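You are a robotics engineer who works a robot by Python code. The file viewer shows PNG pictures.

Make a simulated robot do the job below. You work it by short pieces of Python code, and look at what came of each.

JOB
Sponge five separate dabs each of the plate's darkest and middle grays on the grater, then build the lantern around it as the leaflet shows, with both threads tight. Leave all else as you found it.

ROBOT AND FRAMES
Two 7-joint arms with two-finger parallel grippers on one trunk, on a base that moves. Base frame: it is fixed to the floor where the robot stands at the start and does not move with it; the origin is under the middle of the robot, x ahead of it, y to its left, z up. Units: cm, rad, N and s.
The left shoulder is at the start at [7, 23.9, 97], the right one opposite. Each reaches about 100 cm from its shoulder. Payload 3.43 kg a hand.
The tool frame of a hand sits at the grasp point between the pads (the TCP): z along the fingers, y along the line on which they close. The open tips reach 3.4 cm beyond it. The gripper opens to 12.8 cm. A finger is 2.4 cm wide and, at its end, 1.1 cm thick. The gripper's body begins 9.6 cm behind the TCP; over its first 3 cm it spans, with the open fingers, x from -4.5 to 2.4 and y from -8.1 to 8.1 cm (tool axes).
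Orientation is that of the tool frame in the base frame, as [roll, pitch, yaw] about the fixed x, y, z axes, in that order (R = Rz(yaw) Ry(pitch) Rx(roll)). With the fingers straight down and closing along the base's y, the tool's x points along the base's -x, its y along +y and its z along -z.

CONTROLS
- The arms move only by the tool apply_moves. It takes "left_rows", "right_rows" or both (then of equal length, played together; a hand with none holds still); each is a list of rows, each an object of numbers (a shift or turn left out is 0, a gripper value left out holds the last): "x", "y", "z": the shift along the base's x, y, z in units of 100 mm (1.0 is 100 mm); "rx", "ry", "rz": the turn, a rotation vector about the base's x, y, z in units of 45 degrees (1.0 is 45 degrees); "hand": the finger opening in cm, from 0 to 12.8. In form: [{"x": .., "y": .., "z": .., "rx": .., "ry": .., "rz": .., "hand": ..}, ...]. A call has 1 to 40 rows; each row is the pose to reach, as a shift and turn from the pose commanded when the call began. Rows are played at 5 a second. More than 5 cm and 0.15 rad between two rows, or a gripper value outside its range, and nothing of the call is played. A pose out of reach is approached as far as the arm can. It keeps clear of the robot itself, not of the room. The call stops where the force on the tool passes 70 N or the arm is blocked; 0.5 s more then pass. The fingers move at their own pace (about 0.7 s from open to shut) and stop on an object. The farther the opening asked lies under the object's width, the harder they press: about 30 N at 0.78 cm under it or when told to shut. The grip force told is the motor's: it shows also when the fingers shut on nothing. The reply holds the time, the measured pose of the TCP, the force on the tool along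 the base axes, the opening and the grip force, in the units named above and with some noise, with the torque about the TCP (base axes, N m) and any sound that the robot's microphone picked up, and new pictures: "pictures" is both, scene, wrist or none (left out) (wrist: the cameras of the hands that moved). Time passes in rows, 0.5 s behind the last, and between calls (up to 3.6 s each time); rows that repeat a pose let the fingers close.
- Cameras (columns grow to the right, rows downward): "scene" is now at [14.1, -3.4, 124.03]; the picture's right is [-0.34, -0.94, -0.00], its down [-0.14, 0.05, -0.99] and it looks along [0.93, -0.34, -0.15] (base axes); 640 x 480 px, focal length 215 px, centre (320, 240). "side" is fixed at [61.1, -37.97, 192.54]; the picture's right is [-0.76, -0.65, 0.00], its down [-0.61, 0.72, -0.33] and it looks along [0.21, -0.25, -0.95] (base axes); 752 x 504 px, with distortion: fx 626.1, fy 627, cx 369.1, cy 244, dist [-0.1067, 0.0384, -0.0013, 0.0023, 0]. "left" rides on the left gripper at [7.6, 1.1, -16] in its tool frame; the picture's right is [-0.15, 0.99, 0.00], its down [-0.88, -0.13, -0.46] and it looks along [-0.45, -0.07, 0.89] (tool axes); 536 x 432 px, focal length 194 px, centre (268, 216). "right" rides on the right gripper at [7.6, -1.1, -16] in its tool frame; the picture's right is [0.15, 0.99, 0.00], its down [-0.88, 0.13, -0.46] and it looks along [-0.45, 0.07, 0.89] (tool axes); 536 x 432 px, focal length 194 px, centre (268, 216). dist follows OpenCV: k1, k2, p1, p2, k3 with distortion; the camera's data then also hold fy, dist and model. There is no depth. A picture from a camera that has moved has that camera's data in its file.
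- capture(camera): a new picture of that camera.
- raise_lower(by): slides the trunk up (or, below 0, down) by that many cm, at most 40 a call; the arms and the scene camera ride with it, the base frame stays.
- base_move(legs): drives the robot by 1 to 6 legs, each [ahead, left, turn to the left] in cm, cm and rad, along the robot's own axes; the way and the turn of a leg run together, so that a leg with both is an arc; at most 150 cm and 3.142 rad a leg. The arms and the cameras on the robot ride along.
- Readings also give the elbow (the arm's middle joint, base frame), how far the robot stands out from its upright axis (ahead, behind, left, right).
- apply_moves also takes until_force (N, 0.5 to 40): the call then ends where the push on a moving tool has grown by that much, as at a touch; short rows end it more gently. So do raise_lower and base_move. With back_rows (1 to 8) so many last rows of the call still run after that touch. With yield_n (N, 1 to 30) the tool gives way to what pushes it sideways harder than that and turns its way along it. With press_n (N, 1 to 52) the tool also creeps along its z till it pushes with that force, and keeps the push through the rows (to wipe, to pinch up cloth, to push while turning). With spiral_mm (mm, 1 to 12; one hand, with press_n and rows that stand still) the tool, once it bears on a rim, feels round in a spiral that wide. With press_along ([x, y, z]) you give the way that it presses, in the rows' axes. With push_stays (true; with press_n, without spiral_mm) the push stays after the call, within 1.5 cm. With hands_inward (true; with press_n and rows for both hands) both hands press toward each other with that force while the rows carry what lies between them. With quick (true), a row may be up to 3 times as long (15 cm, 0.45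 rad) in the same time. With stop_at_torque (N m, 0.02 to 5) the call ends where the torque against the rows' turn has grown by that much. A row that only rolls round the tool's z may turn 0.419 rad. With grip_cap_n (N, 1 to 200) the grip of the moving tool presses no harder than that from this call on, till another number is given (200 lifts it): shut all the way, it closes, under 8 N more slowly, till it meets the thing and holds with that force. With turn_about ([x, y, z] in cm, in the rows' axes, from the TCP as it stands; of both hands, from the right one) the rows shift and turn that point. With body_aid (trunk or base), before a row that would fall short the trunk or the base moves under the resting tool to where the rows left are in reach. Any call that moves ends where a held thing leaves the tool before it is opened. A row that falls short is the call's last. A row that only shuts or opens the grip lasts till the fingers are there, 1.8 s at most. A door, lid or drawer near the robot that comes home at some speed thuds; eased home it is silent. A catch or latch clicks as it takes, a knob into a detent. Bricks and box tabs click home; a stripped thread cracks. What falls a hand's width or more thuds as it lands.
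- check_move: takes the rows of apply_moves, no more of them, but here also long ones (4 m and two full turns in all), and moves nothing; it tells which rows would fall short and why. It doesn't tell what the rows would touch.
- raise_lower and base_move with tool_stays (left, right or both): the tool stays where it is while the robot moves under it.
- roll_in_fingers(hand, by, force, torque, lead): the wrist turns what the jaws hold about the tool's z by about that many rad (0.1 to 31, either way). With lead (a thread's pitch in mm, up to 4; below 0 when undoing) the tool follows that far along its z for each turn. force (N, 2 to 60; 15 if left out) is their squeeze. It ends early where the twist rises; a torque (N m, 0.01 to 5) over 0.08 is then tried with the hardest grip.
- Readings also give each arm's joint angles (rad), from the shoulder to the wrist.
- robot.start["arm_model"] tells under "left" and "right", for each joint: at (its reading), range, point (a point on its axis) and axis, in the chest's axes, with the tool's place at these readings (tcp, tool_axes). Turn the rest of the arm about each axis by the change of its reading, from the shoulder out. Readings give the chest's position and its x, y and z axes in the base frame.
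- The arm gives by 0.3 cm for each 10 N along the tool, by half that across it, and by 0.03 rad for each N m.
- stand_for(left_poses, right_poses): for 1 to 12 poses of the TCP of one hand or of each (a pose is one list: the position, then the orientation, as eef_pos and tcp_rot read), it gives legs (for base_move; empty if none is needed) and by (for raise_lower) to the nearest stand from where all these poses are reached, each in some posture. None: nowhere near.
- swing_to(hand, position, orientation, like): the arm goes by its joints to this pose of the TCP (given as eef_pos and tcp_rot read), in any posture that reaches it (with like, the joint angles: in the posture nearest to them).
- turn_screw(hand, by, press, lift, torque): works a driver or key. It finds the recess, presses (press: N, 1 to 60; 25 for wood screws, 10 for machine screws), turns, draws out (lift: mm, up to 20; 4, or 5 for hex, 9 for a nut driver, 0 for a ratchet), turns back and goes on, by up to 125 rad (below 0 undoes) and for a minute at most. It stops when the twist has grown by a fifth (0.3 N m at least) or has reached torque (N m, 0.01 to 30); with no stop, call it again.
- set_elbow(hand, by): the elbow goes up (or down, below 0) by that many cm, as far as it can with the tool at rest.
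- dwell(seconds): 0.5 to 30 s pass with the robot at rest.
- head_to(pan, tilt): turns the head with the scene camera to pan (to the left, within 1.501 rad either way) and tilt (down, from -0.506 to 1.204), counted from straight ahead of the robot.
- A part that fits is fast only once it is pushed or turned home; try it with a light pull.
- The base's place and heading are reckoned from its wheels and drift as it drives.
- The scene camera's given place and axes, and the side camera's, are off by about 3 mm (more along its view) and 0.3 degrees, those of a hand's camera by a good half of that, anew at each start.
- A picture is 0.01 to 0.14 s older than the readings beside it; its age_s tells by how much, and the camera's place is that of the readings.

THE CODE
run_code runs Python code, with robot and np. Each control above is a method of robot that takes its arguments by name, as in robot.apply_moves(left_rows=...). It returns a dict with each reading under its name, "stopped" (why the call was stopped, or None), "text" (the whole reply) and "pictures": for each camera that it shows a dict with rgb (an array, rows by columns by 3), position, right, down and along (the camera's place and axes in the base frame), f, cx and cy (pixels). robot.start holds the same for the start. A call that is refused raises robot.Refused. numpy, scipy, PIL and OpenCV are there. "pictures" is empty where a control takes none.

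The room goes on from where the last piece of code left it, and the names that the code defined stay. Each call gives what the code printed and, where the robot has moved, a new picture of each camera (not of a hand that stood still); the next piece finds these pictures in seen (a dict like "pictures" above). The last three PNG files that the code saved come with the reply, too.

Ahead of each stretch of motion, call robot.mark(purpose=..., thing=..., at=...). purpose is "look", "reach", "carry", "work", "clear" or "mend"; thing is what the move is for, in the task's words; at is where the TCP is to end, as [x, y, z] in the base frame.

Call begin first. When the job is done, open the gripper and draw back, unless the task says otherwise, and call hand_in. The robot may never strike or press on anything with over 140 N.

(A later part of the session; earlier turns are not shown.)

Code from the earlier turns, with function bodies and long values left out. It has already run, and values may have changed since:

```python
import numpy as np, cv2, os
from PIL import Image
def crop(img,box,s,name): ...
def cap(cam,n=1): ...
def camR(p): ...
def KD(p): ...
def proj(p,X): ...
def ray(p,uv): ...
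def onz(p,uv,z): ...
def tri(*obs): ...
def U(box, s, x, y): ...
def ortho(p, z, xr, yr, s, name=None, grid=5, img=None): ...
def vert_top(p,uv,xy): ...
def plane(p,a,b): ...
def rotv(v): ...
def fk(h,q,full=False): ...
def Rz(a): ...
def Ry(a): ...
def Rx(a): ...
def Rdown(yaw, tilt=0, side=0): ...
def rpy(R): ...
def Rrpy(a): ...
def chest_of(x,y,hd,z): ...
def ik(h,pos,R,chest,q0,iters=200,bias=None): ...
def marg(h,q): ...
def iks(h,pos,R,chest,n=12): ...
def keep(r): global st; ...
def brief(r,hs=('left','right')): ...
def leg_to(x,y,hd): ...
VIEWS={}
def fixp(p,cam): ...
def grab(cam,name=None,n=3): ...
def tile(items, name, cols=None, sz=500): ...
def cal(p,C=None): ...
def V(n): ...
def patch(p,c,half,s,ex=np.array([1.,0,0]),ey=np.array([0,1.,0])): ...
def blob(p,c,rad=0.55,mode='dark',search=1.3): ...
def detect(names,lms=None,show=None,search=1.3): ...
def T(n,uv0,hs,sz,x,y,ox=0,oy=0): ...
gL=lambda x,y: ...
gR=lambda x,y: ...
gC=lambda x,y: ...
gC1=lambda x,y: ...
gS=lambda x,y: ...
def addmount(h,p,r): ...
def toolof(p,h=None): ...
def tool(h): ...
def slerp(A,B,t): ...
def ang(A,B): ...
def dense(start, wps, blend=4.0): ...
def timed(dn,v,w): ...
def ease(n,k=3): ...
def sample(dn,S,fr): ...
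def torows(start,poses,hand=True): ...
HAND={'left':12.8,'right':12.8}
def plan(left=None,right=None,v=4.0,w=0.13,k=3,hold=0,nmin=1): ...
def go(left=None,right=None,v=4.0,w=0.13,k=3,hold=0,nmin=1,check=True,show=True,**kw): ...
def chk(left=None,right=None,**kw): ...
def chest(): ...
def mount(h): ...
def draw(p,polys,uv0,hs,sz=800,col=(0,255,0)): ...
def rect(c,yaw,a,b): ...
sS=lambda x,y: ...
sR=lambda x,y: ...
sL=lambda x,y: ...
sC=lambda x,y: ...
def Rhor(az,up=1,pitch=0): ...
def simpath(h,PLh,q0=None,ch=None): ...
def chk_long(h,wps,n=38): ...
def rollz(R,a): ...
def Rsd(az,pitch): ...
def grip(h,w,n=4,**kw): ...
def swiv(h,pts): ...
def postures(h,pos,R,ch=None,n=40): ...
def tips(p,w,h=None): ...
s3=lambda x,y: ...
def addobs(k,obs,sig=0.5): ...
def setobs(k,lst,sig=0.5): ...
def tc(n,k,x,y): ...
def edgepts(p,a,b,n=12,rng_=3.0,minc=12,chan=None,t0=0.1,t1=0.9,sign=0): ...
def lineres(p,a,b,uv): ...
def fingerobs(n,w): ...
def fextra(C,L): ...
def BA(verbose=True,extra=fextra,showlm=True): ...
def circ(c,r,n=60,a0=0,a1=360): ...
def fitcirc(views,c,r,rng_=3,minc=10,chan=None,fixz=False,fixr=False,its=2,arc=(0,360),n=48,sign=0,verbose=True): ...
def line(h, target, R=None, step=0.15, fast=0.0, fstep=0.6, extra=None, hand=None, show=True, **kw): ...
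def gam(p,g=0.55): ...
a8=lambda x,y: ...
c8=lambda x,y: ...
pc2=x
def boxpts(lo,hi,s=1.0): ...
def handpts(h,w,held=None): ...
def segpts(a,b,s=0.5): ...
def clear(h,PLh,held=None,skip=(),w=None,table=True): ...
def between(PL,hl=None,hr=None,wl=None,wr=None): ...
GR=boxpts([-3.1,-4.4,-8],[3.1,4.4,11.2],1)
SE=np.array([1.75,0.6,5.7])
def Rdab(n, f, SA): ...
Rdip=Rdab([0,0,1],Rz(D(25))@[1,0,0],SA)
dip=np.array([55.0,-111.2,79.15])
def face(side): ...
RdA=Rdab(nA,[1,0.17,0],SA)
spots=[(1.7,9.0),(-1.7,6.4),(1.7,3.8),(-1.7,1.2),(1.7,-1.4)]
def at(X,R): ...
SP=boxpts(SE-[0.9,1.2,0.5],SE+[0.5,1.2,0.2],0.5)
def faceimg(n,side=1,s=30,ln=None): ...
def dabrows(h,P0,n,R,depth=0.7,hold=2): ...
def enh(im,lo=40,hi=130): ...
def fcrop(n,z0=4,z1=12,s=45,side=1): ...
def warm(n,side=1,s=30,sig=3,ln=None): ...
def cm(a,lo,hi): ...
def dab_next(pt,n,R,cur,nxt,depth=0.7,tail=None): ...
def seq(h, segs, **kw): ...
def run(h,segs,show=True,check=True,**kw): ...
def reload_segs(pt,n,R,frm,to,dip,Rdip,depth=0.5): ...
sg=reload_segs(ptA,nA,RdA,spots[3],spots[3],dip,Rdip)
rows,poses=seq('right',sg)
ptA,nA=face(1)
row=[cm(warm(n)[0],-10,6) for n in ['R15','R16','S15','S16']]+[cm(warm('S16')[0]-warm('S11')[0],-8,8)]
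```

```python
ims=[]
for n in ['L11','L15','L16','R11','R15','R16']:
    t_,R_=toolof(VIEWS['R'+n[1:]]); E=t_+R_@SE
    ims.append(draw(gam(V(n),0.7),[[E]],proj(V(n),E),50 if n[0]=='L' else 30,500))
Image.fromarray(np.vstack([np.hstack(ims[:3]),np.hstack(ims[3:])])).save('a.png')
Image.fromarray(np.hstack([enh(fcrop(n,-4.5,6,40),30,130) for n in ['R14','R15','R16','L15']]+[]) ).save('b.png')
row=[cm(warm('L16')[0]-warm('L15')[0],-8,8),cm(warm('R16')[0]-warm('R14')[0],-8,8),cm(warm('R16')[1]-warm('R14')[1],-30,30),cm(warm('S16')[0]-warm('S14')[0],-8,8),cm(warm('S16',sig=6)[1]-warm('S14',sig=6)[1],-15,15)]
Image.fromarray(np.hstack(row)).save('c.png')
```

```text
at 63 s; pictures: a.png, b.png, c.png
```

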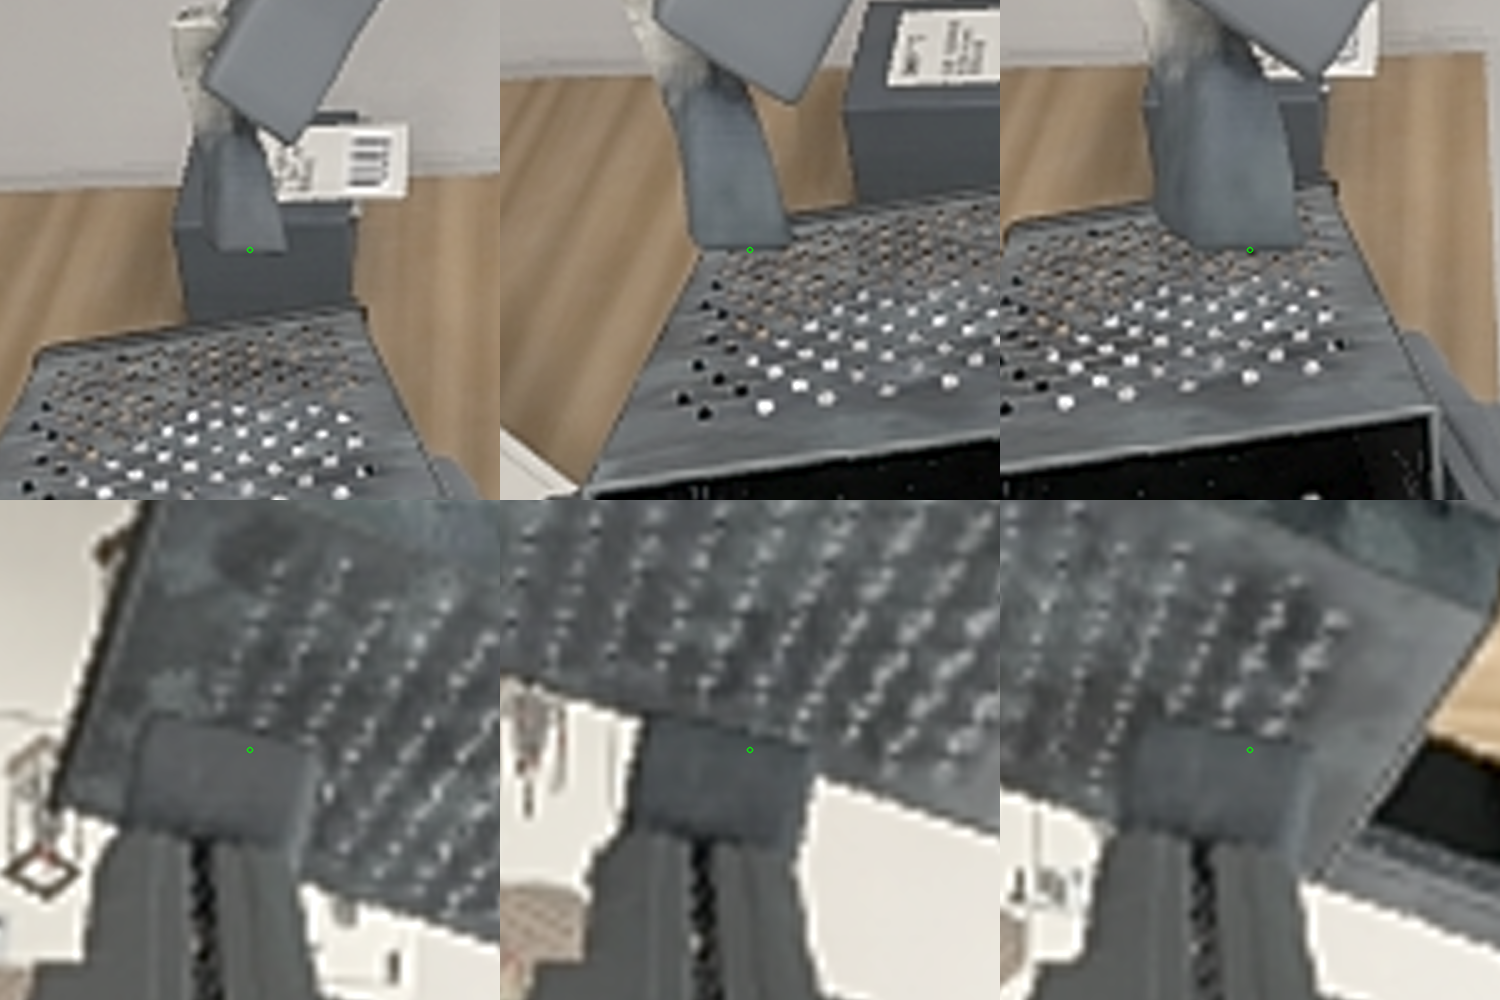

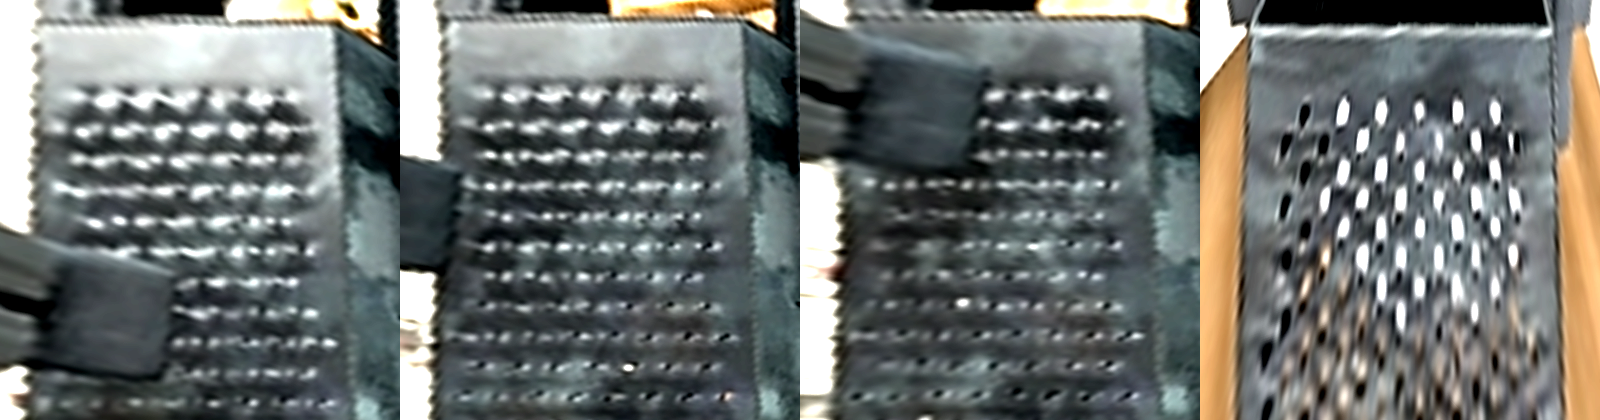

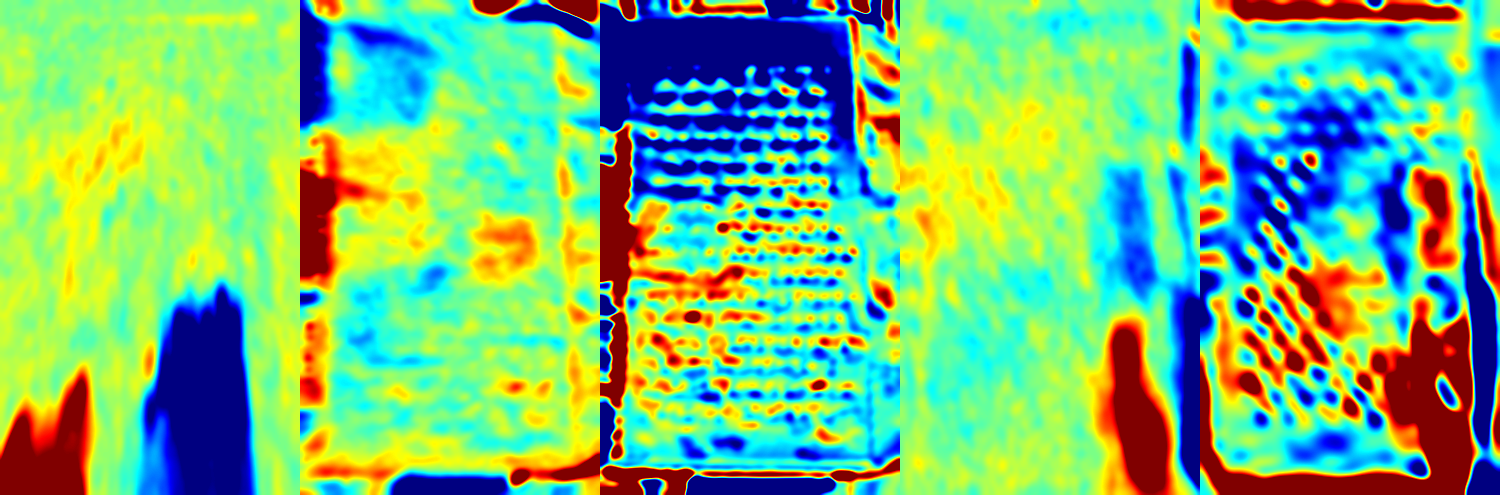

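```python
ptA,nA=face(1); Rm=slerp(Rdip,RdA,0.7)
r=dab_next(ptA,nA,RdA,spots[4],None,depth=0.8,tail=[(at(ptA(*spots[4])+nA*4.5,RdA),RdA),(at([54,-108.5,105],Rm),Rm)])
for c,n in [('left','L17'),('right','R17'),('side','S17')]: grab(c,n,8)
row=[cm(warm('S17')[0],-8,5),cm(warm('S17')[0]-warm('S11')[0],-6,6),cm(warm('L17')[0]-warm('L11')[0],-6,6),cm(warm('L17',sig=6)[1]-warm('L11',sig=6)[1],-15,15),cm(warm('S17',sig=6)[1]-warm('S11',sig=6)[1],-15,15)]
Image.fromarray(np.hstack(row)).save('a.png')
```

```text
t 66.7 stopped: None
  right [  52.14 -111.16  110.25] [ 2.852  0.722 -2.943] F [0.3, -0.3, 0.5] M [-0.01, 0.0, 0.03] w 0.15 g 17.0 
     q [1.335, 1.028, -0.941, 1.396, 1.939, -1.445, -0.501] elb [9.45, -108.56, 115.15]
  extra {"right joints allow a turn about the tool's z of": [3.665, -2.443]}
at 67 s; pictures: scene, right, side, a.png
```

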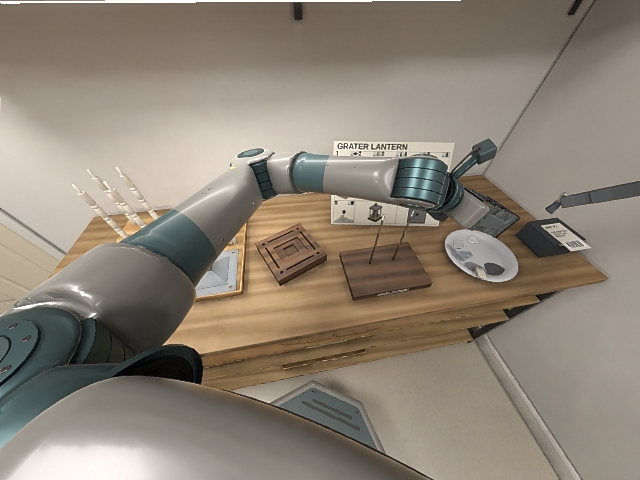

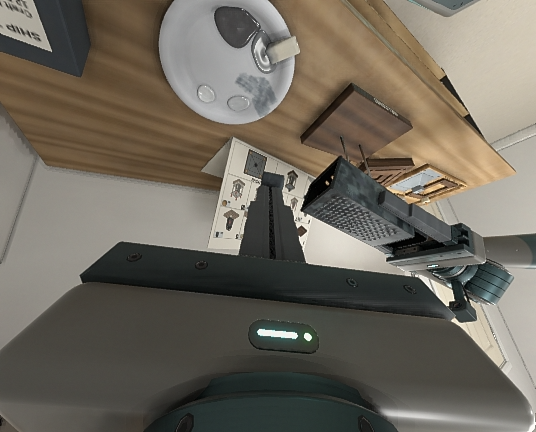

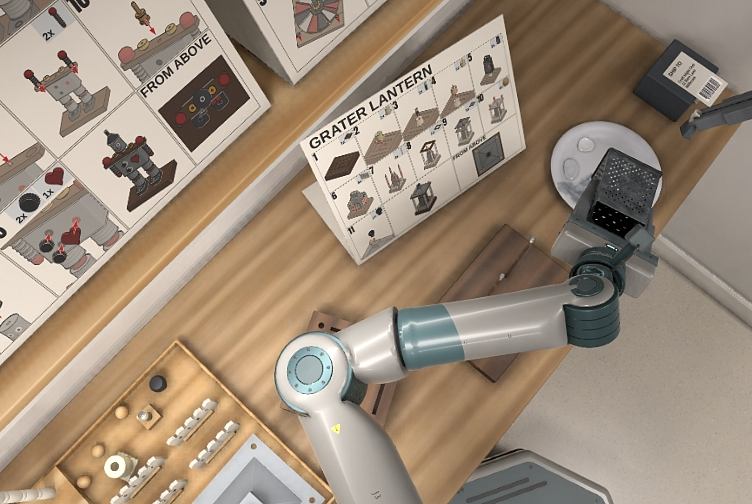

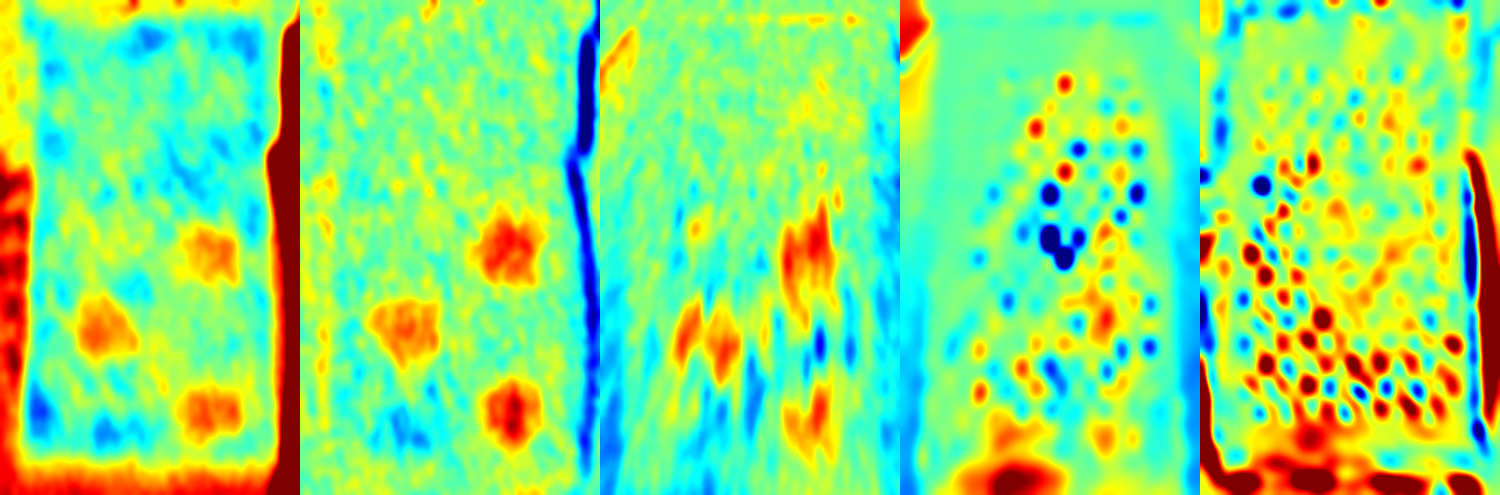

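```python
ns=['R8','R9','R11','R13','R14','R15','R16','R17']
for n in ns:
    im=VIEWS[n]['rgb'].astype(float); a=im[175:180,268:279].mean((0,1)); b=im[194:204,259:266].mean((0,1))
    print(n,a.round(1),b.round(1),'warm',round(a[0]-a[2],1),round(b[0]-b[2],1))
def sat(p,k=5):
    im=p['rgb'].astype(np.float32); m=im.mean(2,keepdims=True); q=dict(p); q['rgb']=np.clip((m-20)*2.2+(im-m)*k*2.2,0,255).astype(np.uint8); return q
tile([(sat(VIEWS[n],3),(272,182),18) for n in ns],'a.png',4,380)
its=[]
for n in ['S11','S13','S14','S15','S16','S17']:
    t_,R_=toolof(VIEWS['R'+n[1:]]); its.append((sat(V(n),3),proj(V(n),t_+R_@SE),18))
tile(its,'b.png',3,400)
print(fitcirc([V('R17')],pc2[:3],11.37,chan=[-1,0,1.],fixz=True), pc2)
```

```text
R8 [43.  43.7 43.7] [59.5 60.2 59.1] warm -0.8 0.4
R9 [34.2 35.4 35.5] [53.4 53.7 52.2] warm -1.3 1.2
R11 [59.  61.2 62.2] [60.6 62.2 60.4] warm -3.2 0.2
R13 [56.5 58.9 60.3] [60.8 62.7 61.7] warm -3.9 -0.8
R14 [58.  60.6 62.1] [60.6 62.8 61.4] warm -4.0 -0.8
R15 [46.9 51.  52.5] [54.1 56.1 55.1] warm -5.6 -1.0
R16 [54.3 58.9 60.6] [58.3 60.4 59. ] warm -6.3 -0.7
R17 [57.  61.5 62.5] [63.1 64.1 62.2] warm -5.5 0.9
[  60.68  -110.299   80.41    11.448] [28] 0.09926775266316773
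[  60.68  -110.299   80.41    11.448] [  60.372 -110.254   80.41    11.379]
at 67 s; pictures: a.png, b.png
```

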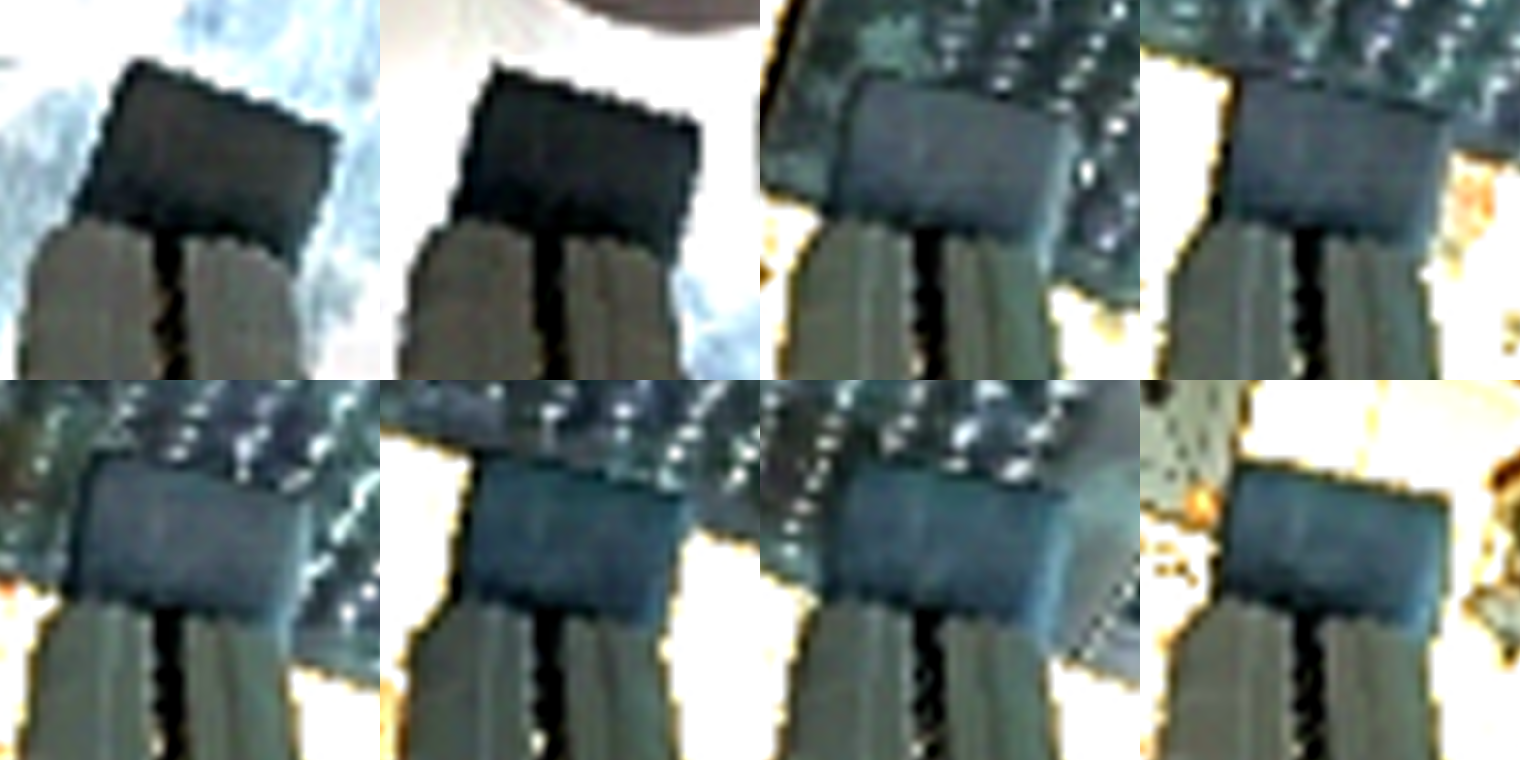

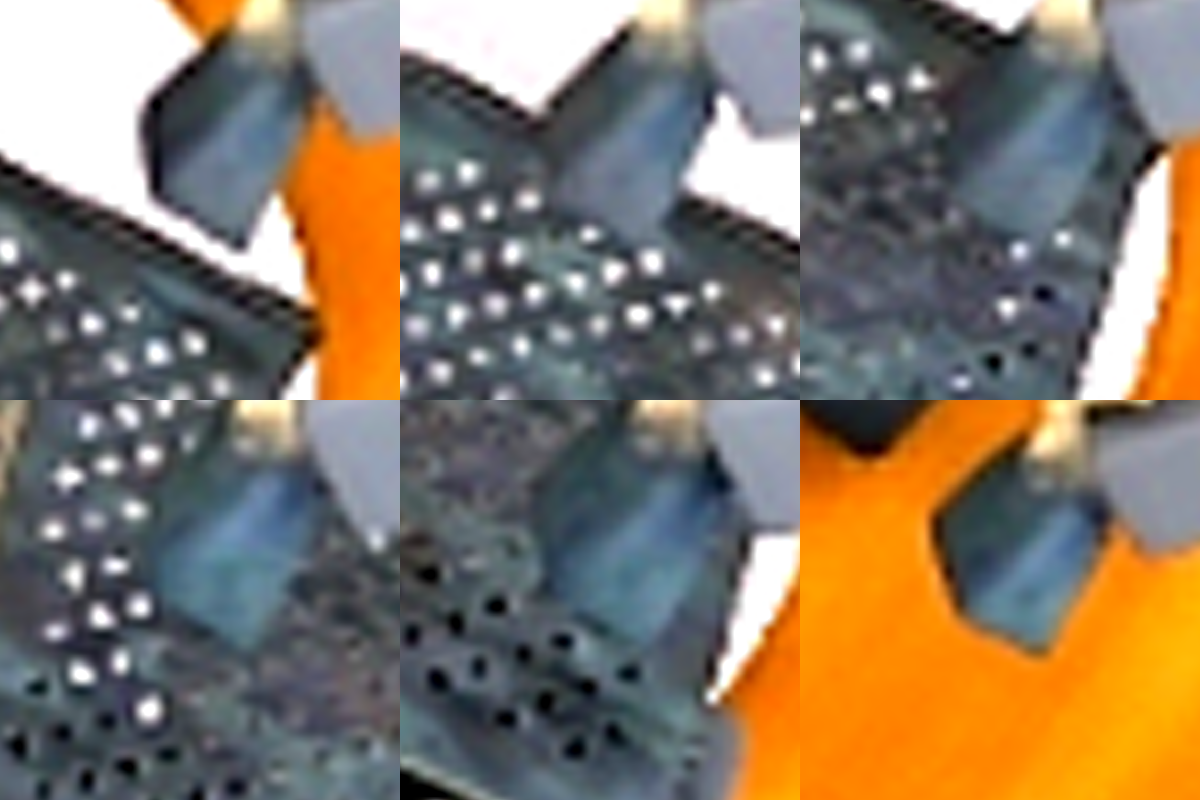

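```python
dip=np.array([54.55,-111.3,79.15])
robot.mark(purpose='mend',thing='reload the sponge with the darkest gray',at=at(dip,Rdip).tolist())
r=run('right',[([(at(dip+[0,0,6],Rdip),Rdip),(at(dip+[0,0,1.2],Rdip),Rdip)],4,3),([(at(dip-[0,0,0.85],Rdip),Rdip)],0.5,1),6])
grab('right','R18',5); grab('scene','C18')
t_,R_=toolof(VIEWS['R18']); E=t_+R_@SE; print(E)
Image.fromarray(np.hstack([draw(gam(V(n),0.7),[[E]],proj(V(n),E),hs,700) for n,hs in [('R18',40),('C18',18)]])).save('a.png')
tile([(sat(gam(VIEWS[n],0.7),3),(272,182),18) for n in ['R9','R10','R18']],'b.png',3,450);
```

```text
rows 20
t 70.7 stopped: None
  right [  52.45 -112.41   83.73] [-2.993  0.687 -2.463] F [-0.2, -0.2, 1.9] M [0.03, -0.01, 0.0] w 0.14 g 16.1 
     q [0.923, 1.009, -1.0, 1.388, 1.766, -1.011, -1.063] elb [6.98, -106.5, 105.34]
  extra {"right joints allow a turn about the tool's z of": [4.189, -1.92], 'left_mean force': [0.03, -0.02, -1.13], 'right_mean force': [-0.06, -0.2, 1.56]}
   tool [  52.689 -112.544   83.783]
[  54.621 -111.327   78.242]
at 71 s; pictures: scene, right, side, a.png, b.png
```

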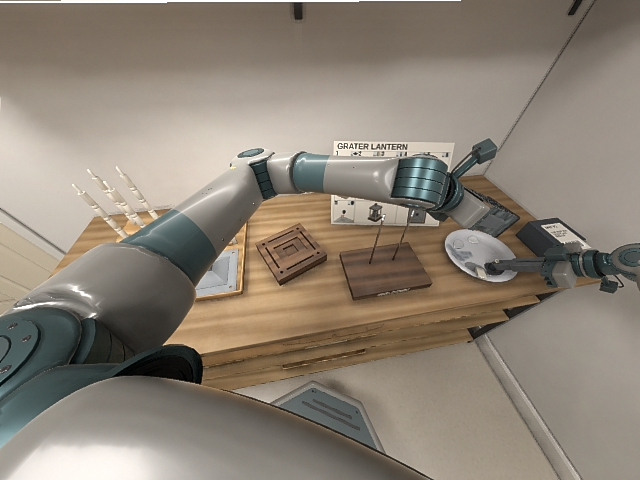

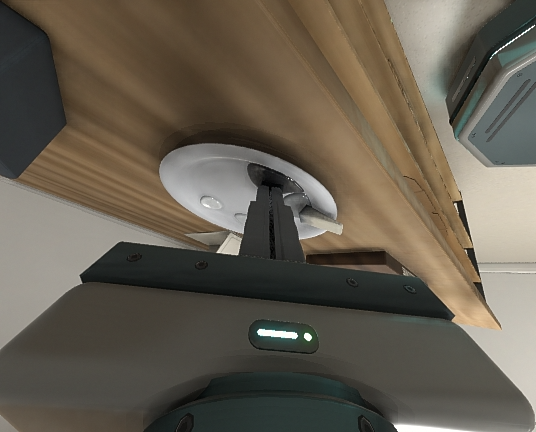

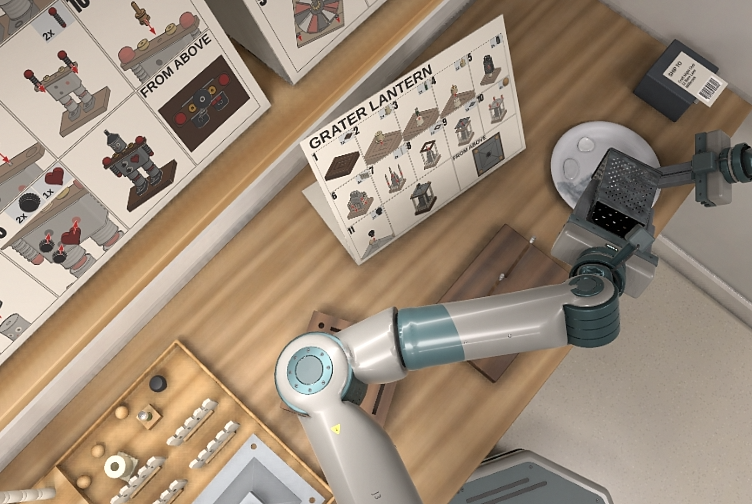

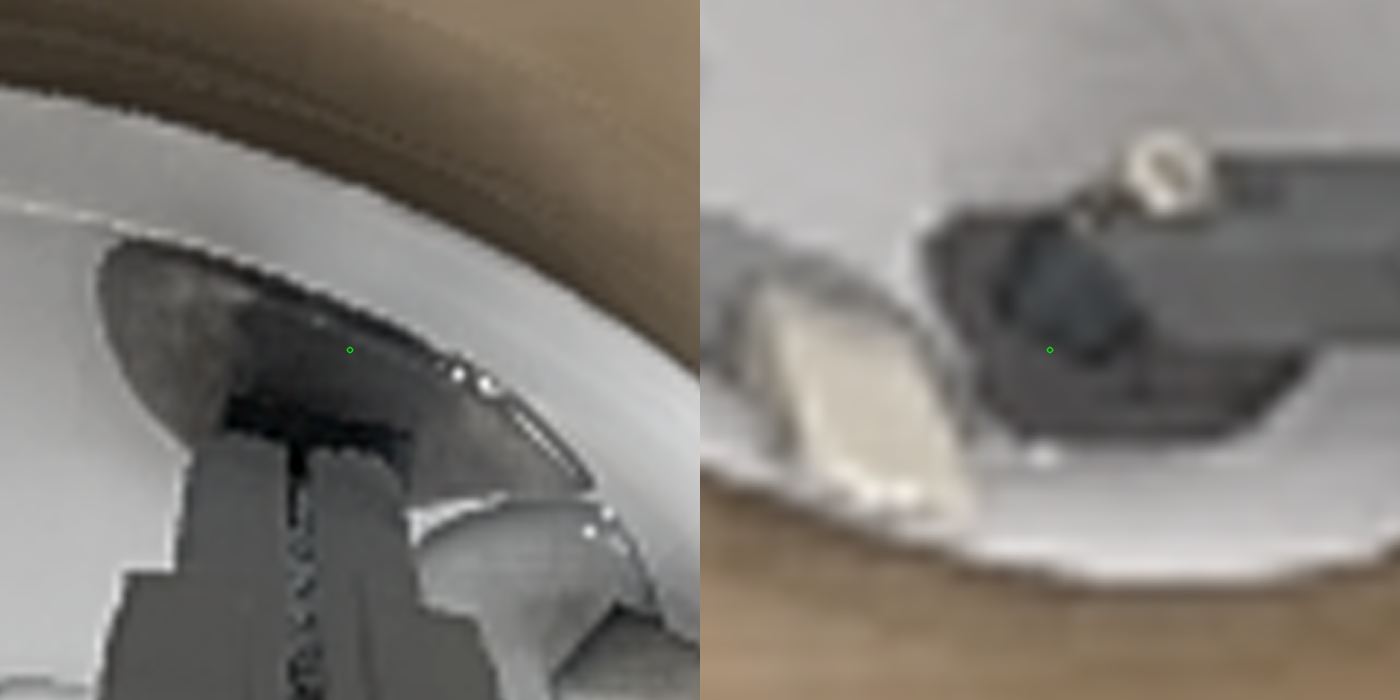

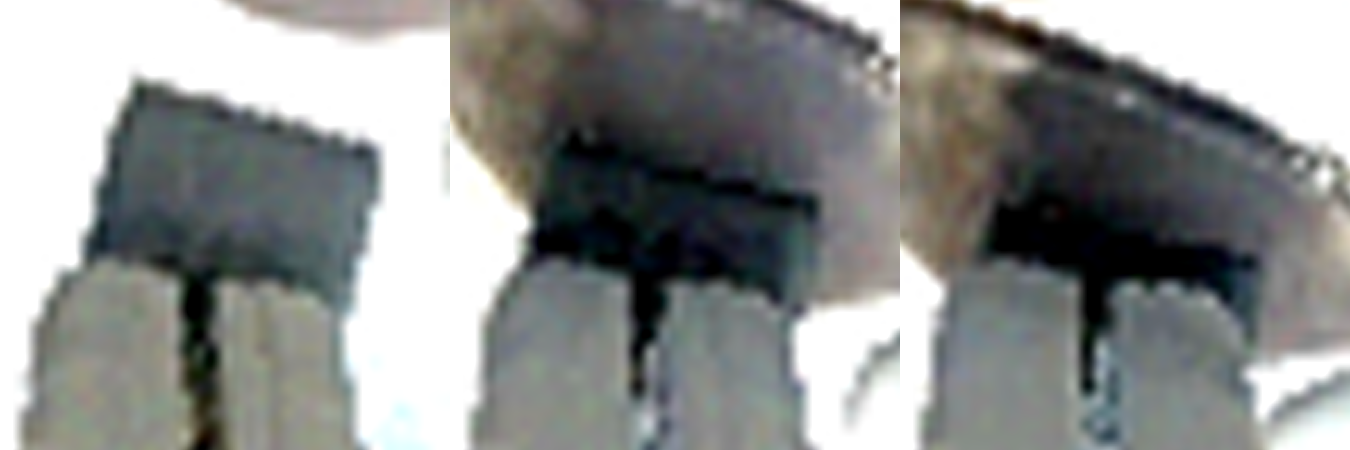

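```python
robot.mark(purpose='work',thing='dab the darkest gray on the grater',at=at(ptA(*spots[3]),RdA).tolist())
r=run('right',[([(at(dip+[0,0,5],Rdip),Rdip),(at([54,-108.5,105],Rm),Rm)],4,3)])
for c,n in [('right','R19'),('side','S19')]: grab(c,n,5)
def tint(n):
    im=VIEWS[n]['rgb'].astype(float); a=im[175:180,268:279].mean((0,1)); b=im[194:204,259:266].mean((0,1)); print(n,a.round(1),b.round(1),'warm',round(a[0]-a[2],1),round(b[0]-b[2],1))
tint('R17');tint('R19')
its=[(sat(VIEWS[n],3),(272,182),18) for n in ['R17','R19']]
for n in ['S17','S19']:
    t_,R_=toolof(VIEWS['R'+n[1:]]); its.append((sat(V(n),3),proj(V(n),t_+R_@SE),18))
tile(its,'a.png',4,380);
```

```text
rows 9
t 73.1 stopped: None
  right [  52.2  -111.1   110.05] [ 2.845  0.719 -2.937] F [-0.8, 0.1, 0.6] M [-0.05, -0.03, 0.0] w 0.14 g 16.6 
     q [1.34, 1.025, -0.944, 1.391, 1.948, -1.454, -0.508] elb [9.43, -108.63, 115.28]
  extra {"right joints allow a turn about the tool's z of": [3.665, -2.443]}
   tool [  52.372 -110.961  110.048]
R17 [57.  61.5 62.5] [63.1 64.1 62.2] warm -5.5 0.9
R19 [55.2 59.6 60.5] [62.1 63.  61. ] warm -5.3 1.1
at 73 s; pictures: scene, right, side, a.png
```

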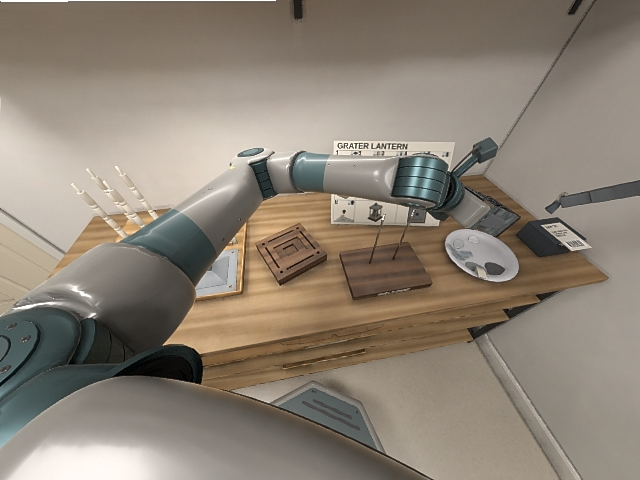

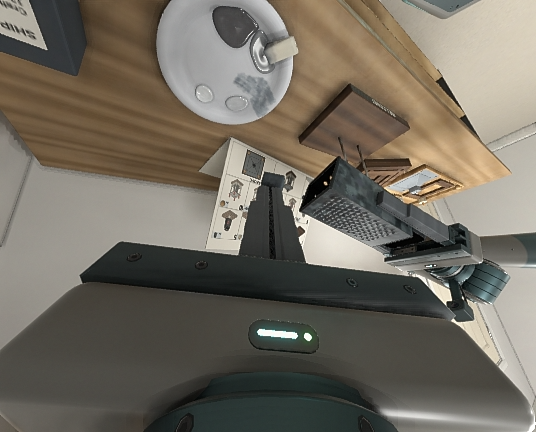

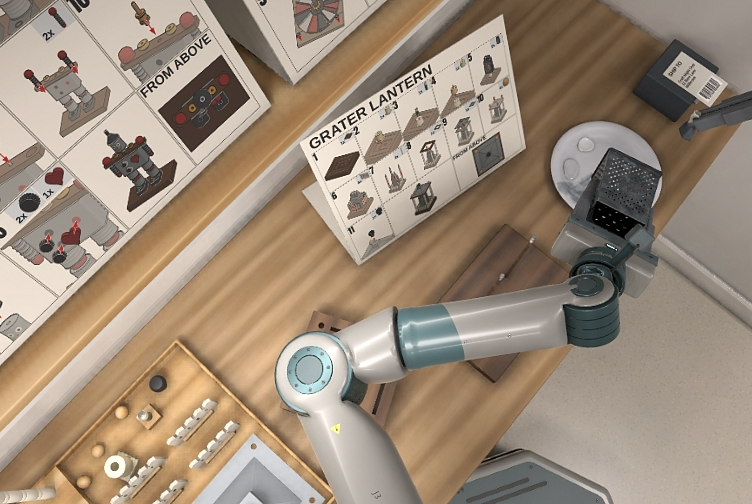

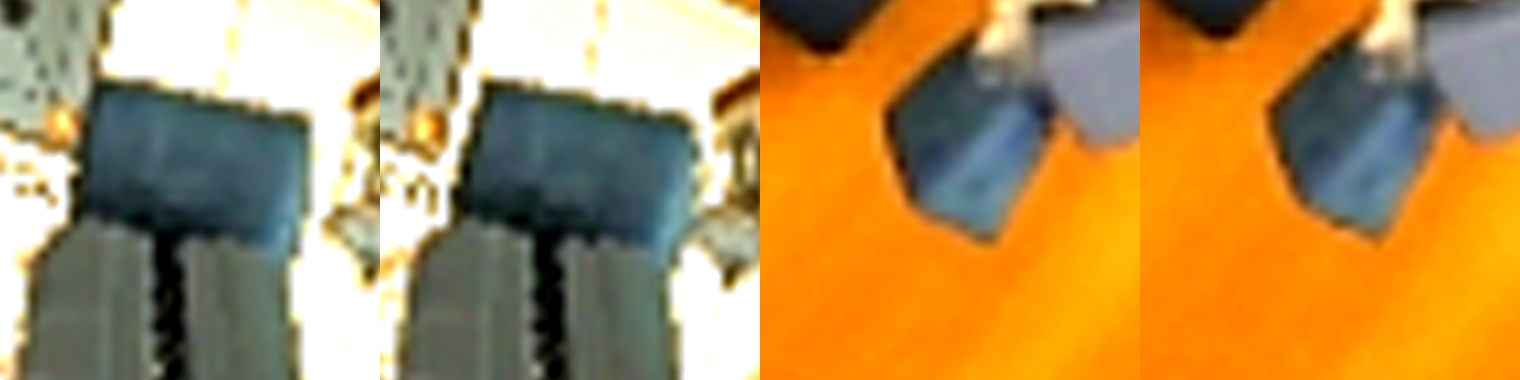

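```python
its=[(sat(gam(V(n),0.8),4),proj(V(n),[63.3,-103,80.3]),hs) for n,hs in [('S0',14),('R3',22),('R4',28),('R5',28)]]
its+=[(sat(gam(V(n),0.8),4),(272,182),18) for n in ['R7','R8','R9','R11']]
tile(its,'a.png',4,390)
a=[ortho(gam(V(n),0.8),79.3,(49,61),(-116,-101),34,None,0) for n in ['R8','R9','R17','R19']]
Image.fromarray(np.vstack([np.hstack(a[:2]),np.hstack(a[2:])])).save('b.png')
its=[]
for n in ['C8','C9','C10','C18']:
    t_,R_=toolof(VIEWS['R'+n[1:]]); its.append((sat(gam(V(n),0.8),4),proj(V(n),t_+R_@SE),10))
tile(its,'c.png',4,390);
```

```text
at 73 s; pictures: a.png, b.png, c.png
```

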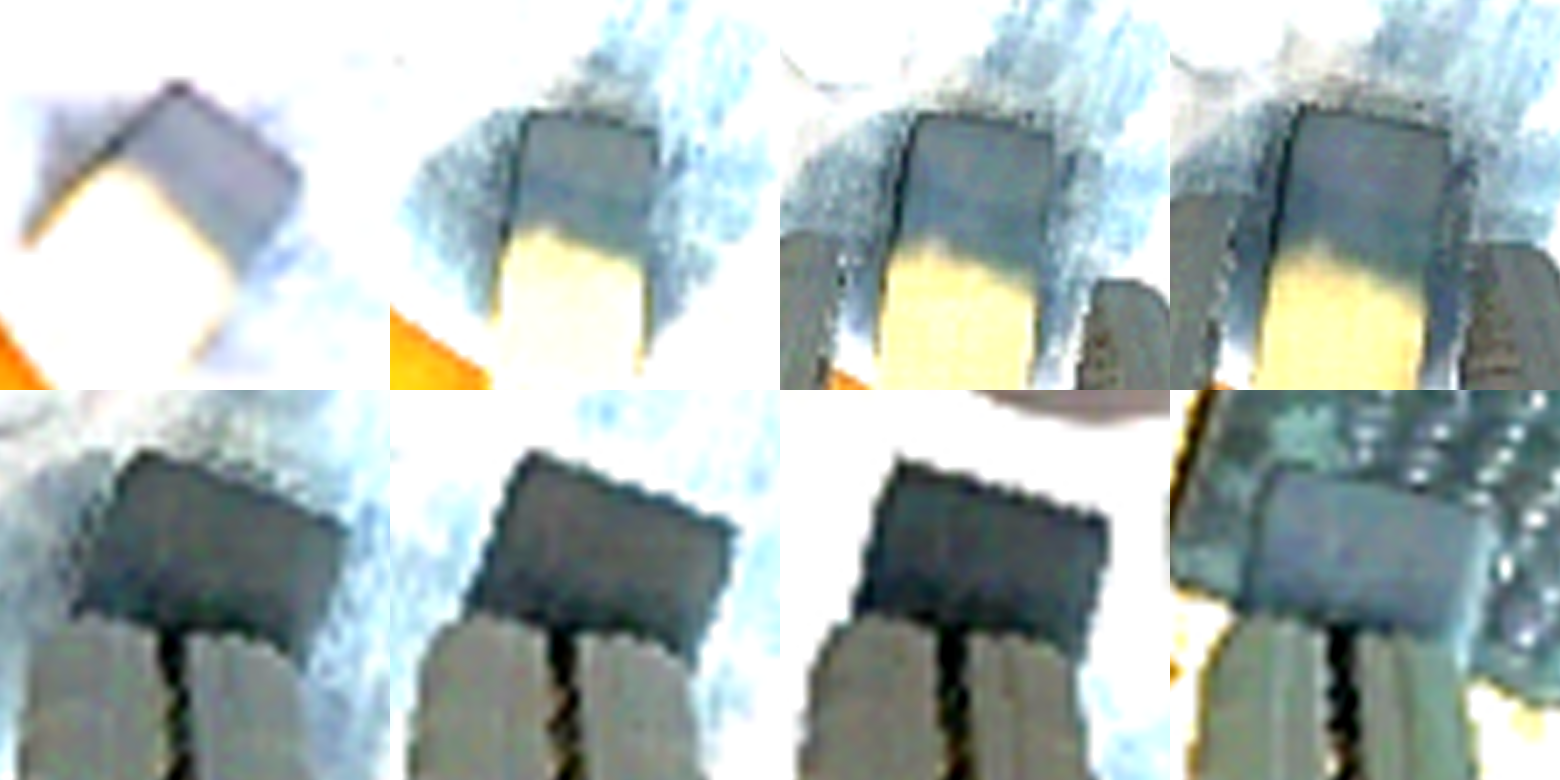

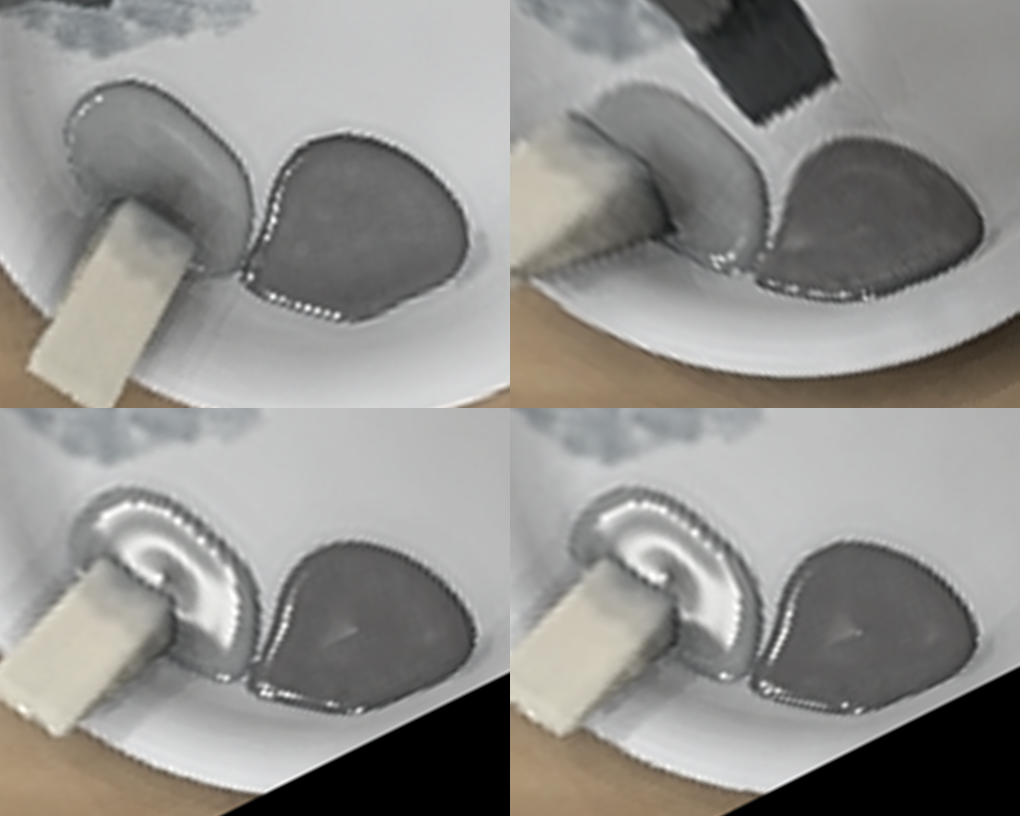

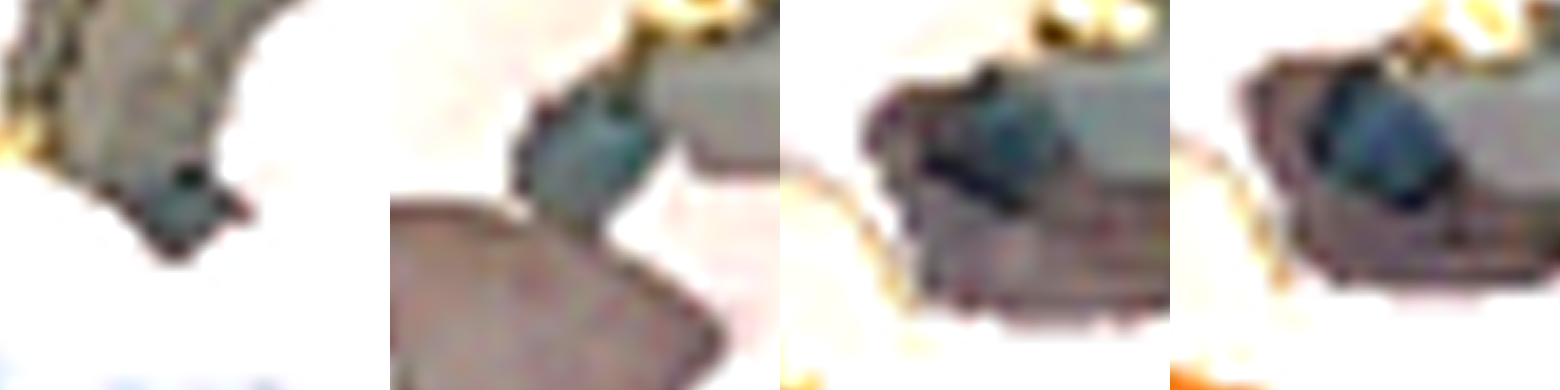

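```python
robot.mark(purpose='mend',thing='reload the sponge with the darkest gray',at=at(dip,Rdip).tolist())
r=run('right',[([(at(dip+[0,0,7],Rdip),Rdip),(at(dip+[0,0,2.5],Rdip),Rdip)],4,3)],show=False)
grab('right','R20',6); grab('scene','C20',6)
r=run('right',[([(at(dip+[0,0,0.5],Rdip),Rdip)],0.8,1),([(at(dip-[0,0,0.35],Rdip),Rdip)],0.12,1),10])
grab('right','R21',6)
r=run('right',[([(at(dip+[0,0,2.5],Rdip),Rdip)],0.8,2)],show=False)
grab('right','R22',6); grab('scene','C22',6)
for n in ['R9','R20','R22']: tint(n)
tile([(sat(gam(VIEWS[n],0.7),4),(272,182),18) for n in ['R9','R20','R21','R22']],'a.png',4,390);
```

```text
rows 21
t 79.5 stopped: None
  right [  52.46 -112.38   84.46] [-2.984  0.683 -2.46 ] F [-0.4, 0.2, 1.2] M [0.05, -0.03, -0.01] w 0.14 g 16.7 
     q [0.942, 1.019, -1.016, 1.403, 1.766, -1.007, -1.049] elb [6.84, -107.0, 105.84]
  extra {"right joints allow a turn about the tool's z of": [4.189, -1.92], 'left_mean force': [0.11, 0.11, -1.12], 'right_mean force': [0.13, -0.01, 0.72]}
   tool [  52.637 -112.487   84.468]
R9 [34.2 35.4 35.5] [53.4 53.7 52.2] warm -1.3 1.2
R20 [34.1 37.1 38.2] [57.8 58.1 56.5] warm -4.1 1.3
R22 [31.7 34.9 36. ] [55.4 55.6 54.2] warm -4.2 1.2
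at 81 s; pictures: scene, right, side, a.png
```

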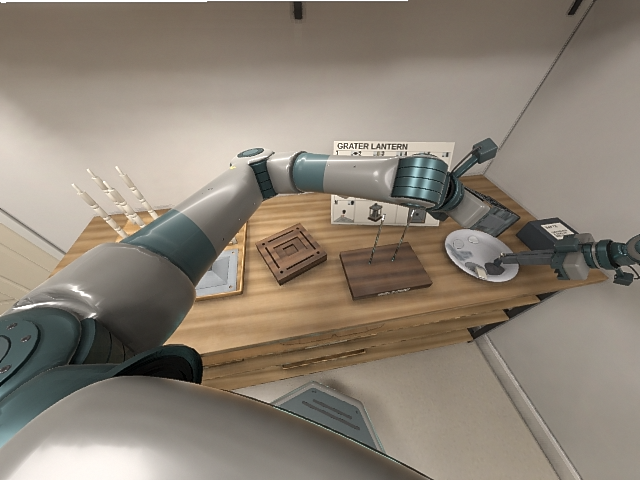

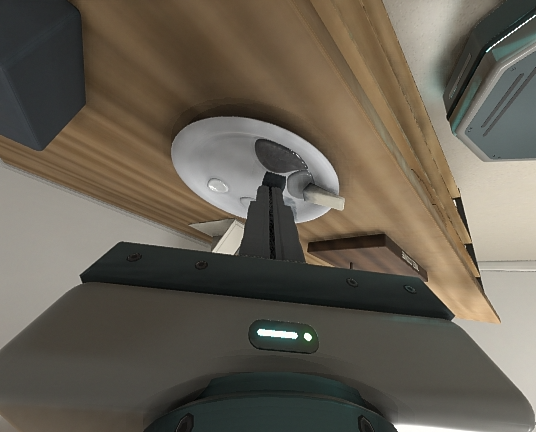

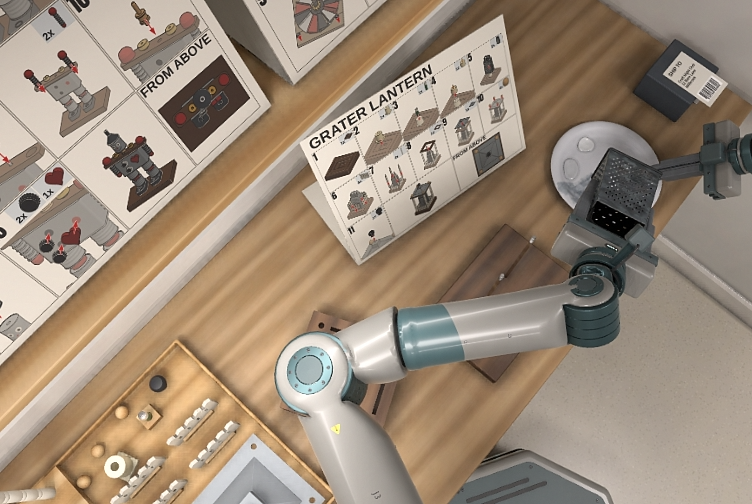

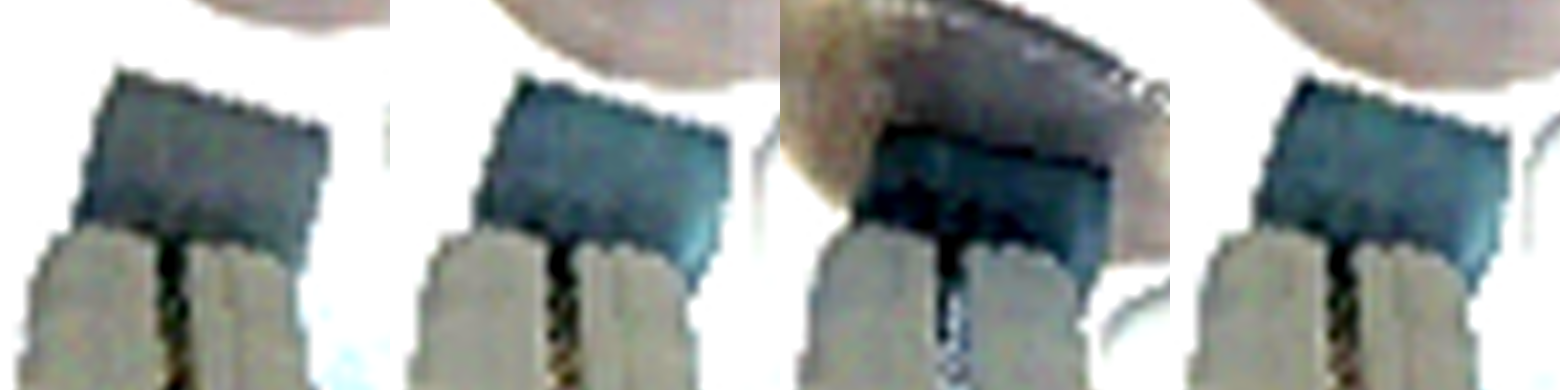

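```python
r=line('right',at(dip-[0,0,1.4],Rdip),Rdip,step=0.15,fast=2.6,fstep=0.8,until_force=4)
r=keep(robot.dwell(seconds=1.0)); print(r['right_wrist_force'],r.get('right_mean force'))
grab('right','R23',6); grab('scene','C23',4)
t_,R_=toolof(VIEWS['R23']); print('end',t_+R_@SE,'corner',t_+R_@np.array([1.2,0,3.4]))
r=run('right',[([(at(dip+[0,0,2.5],Rdip),Rdip)],0.8,2)],show=False)
grab('right','R24',6)
for n in ['R22','R24']: tint(n)
tile([(sat(gam(VIEWS[n],0.7),4),(272,182),18) for n in ['R22','R23','R24']]+[(gam(V('C23'),0.7),proj(V('C23'),dip),14)],'a.png',4,390);
```

```text
rows 13
t 84.3 stopped: None
  right [  52.41 -112.53   83.31] [-2.986  0.681 -2.462] F [0.3, -0.4, 2.0] M [0.04, -0.02, 0.04] w 0.14 g 15.7 
     q [0.918, 1.007, -1.0, 1.384, 1.763, -1.004, -1.066] elb [7.14, -106.74, 104.77]
  extra {"right joints allow a turn about the tool's z of": [4.189, -1.92]}
   tool [  52.628 -112.57    83.31 ]
[-0.3, -0.6, 2.0] [-0.1, -0.32, 1.94]
end [  54.553 -111.377   77.785] corner [  53.876 -112.232   79.967]
R22 [31.7 34.9 36. ] [55.4 55.6 54.2] warm -4.2 1.2
R24 [35.1 35.3 35.8] [55.6 56.  54.4] warm -0.7 1.3
at 87 s; pictures: scene, side, a.png
```

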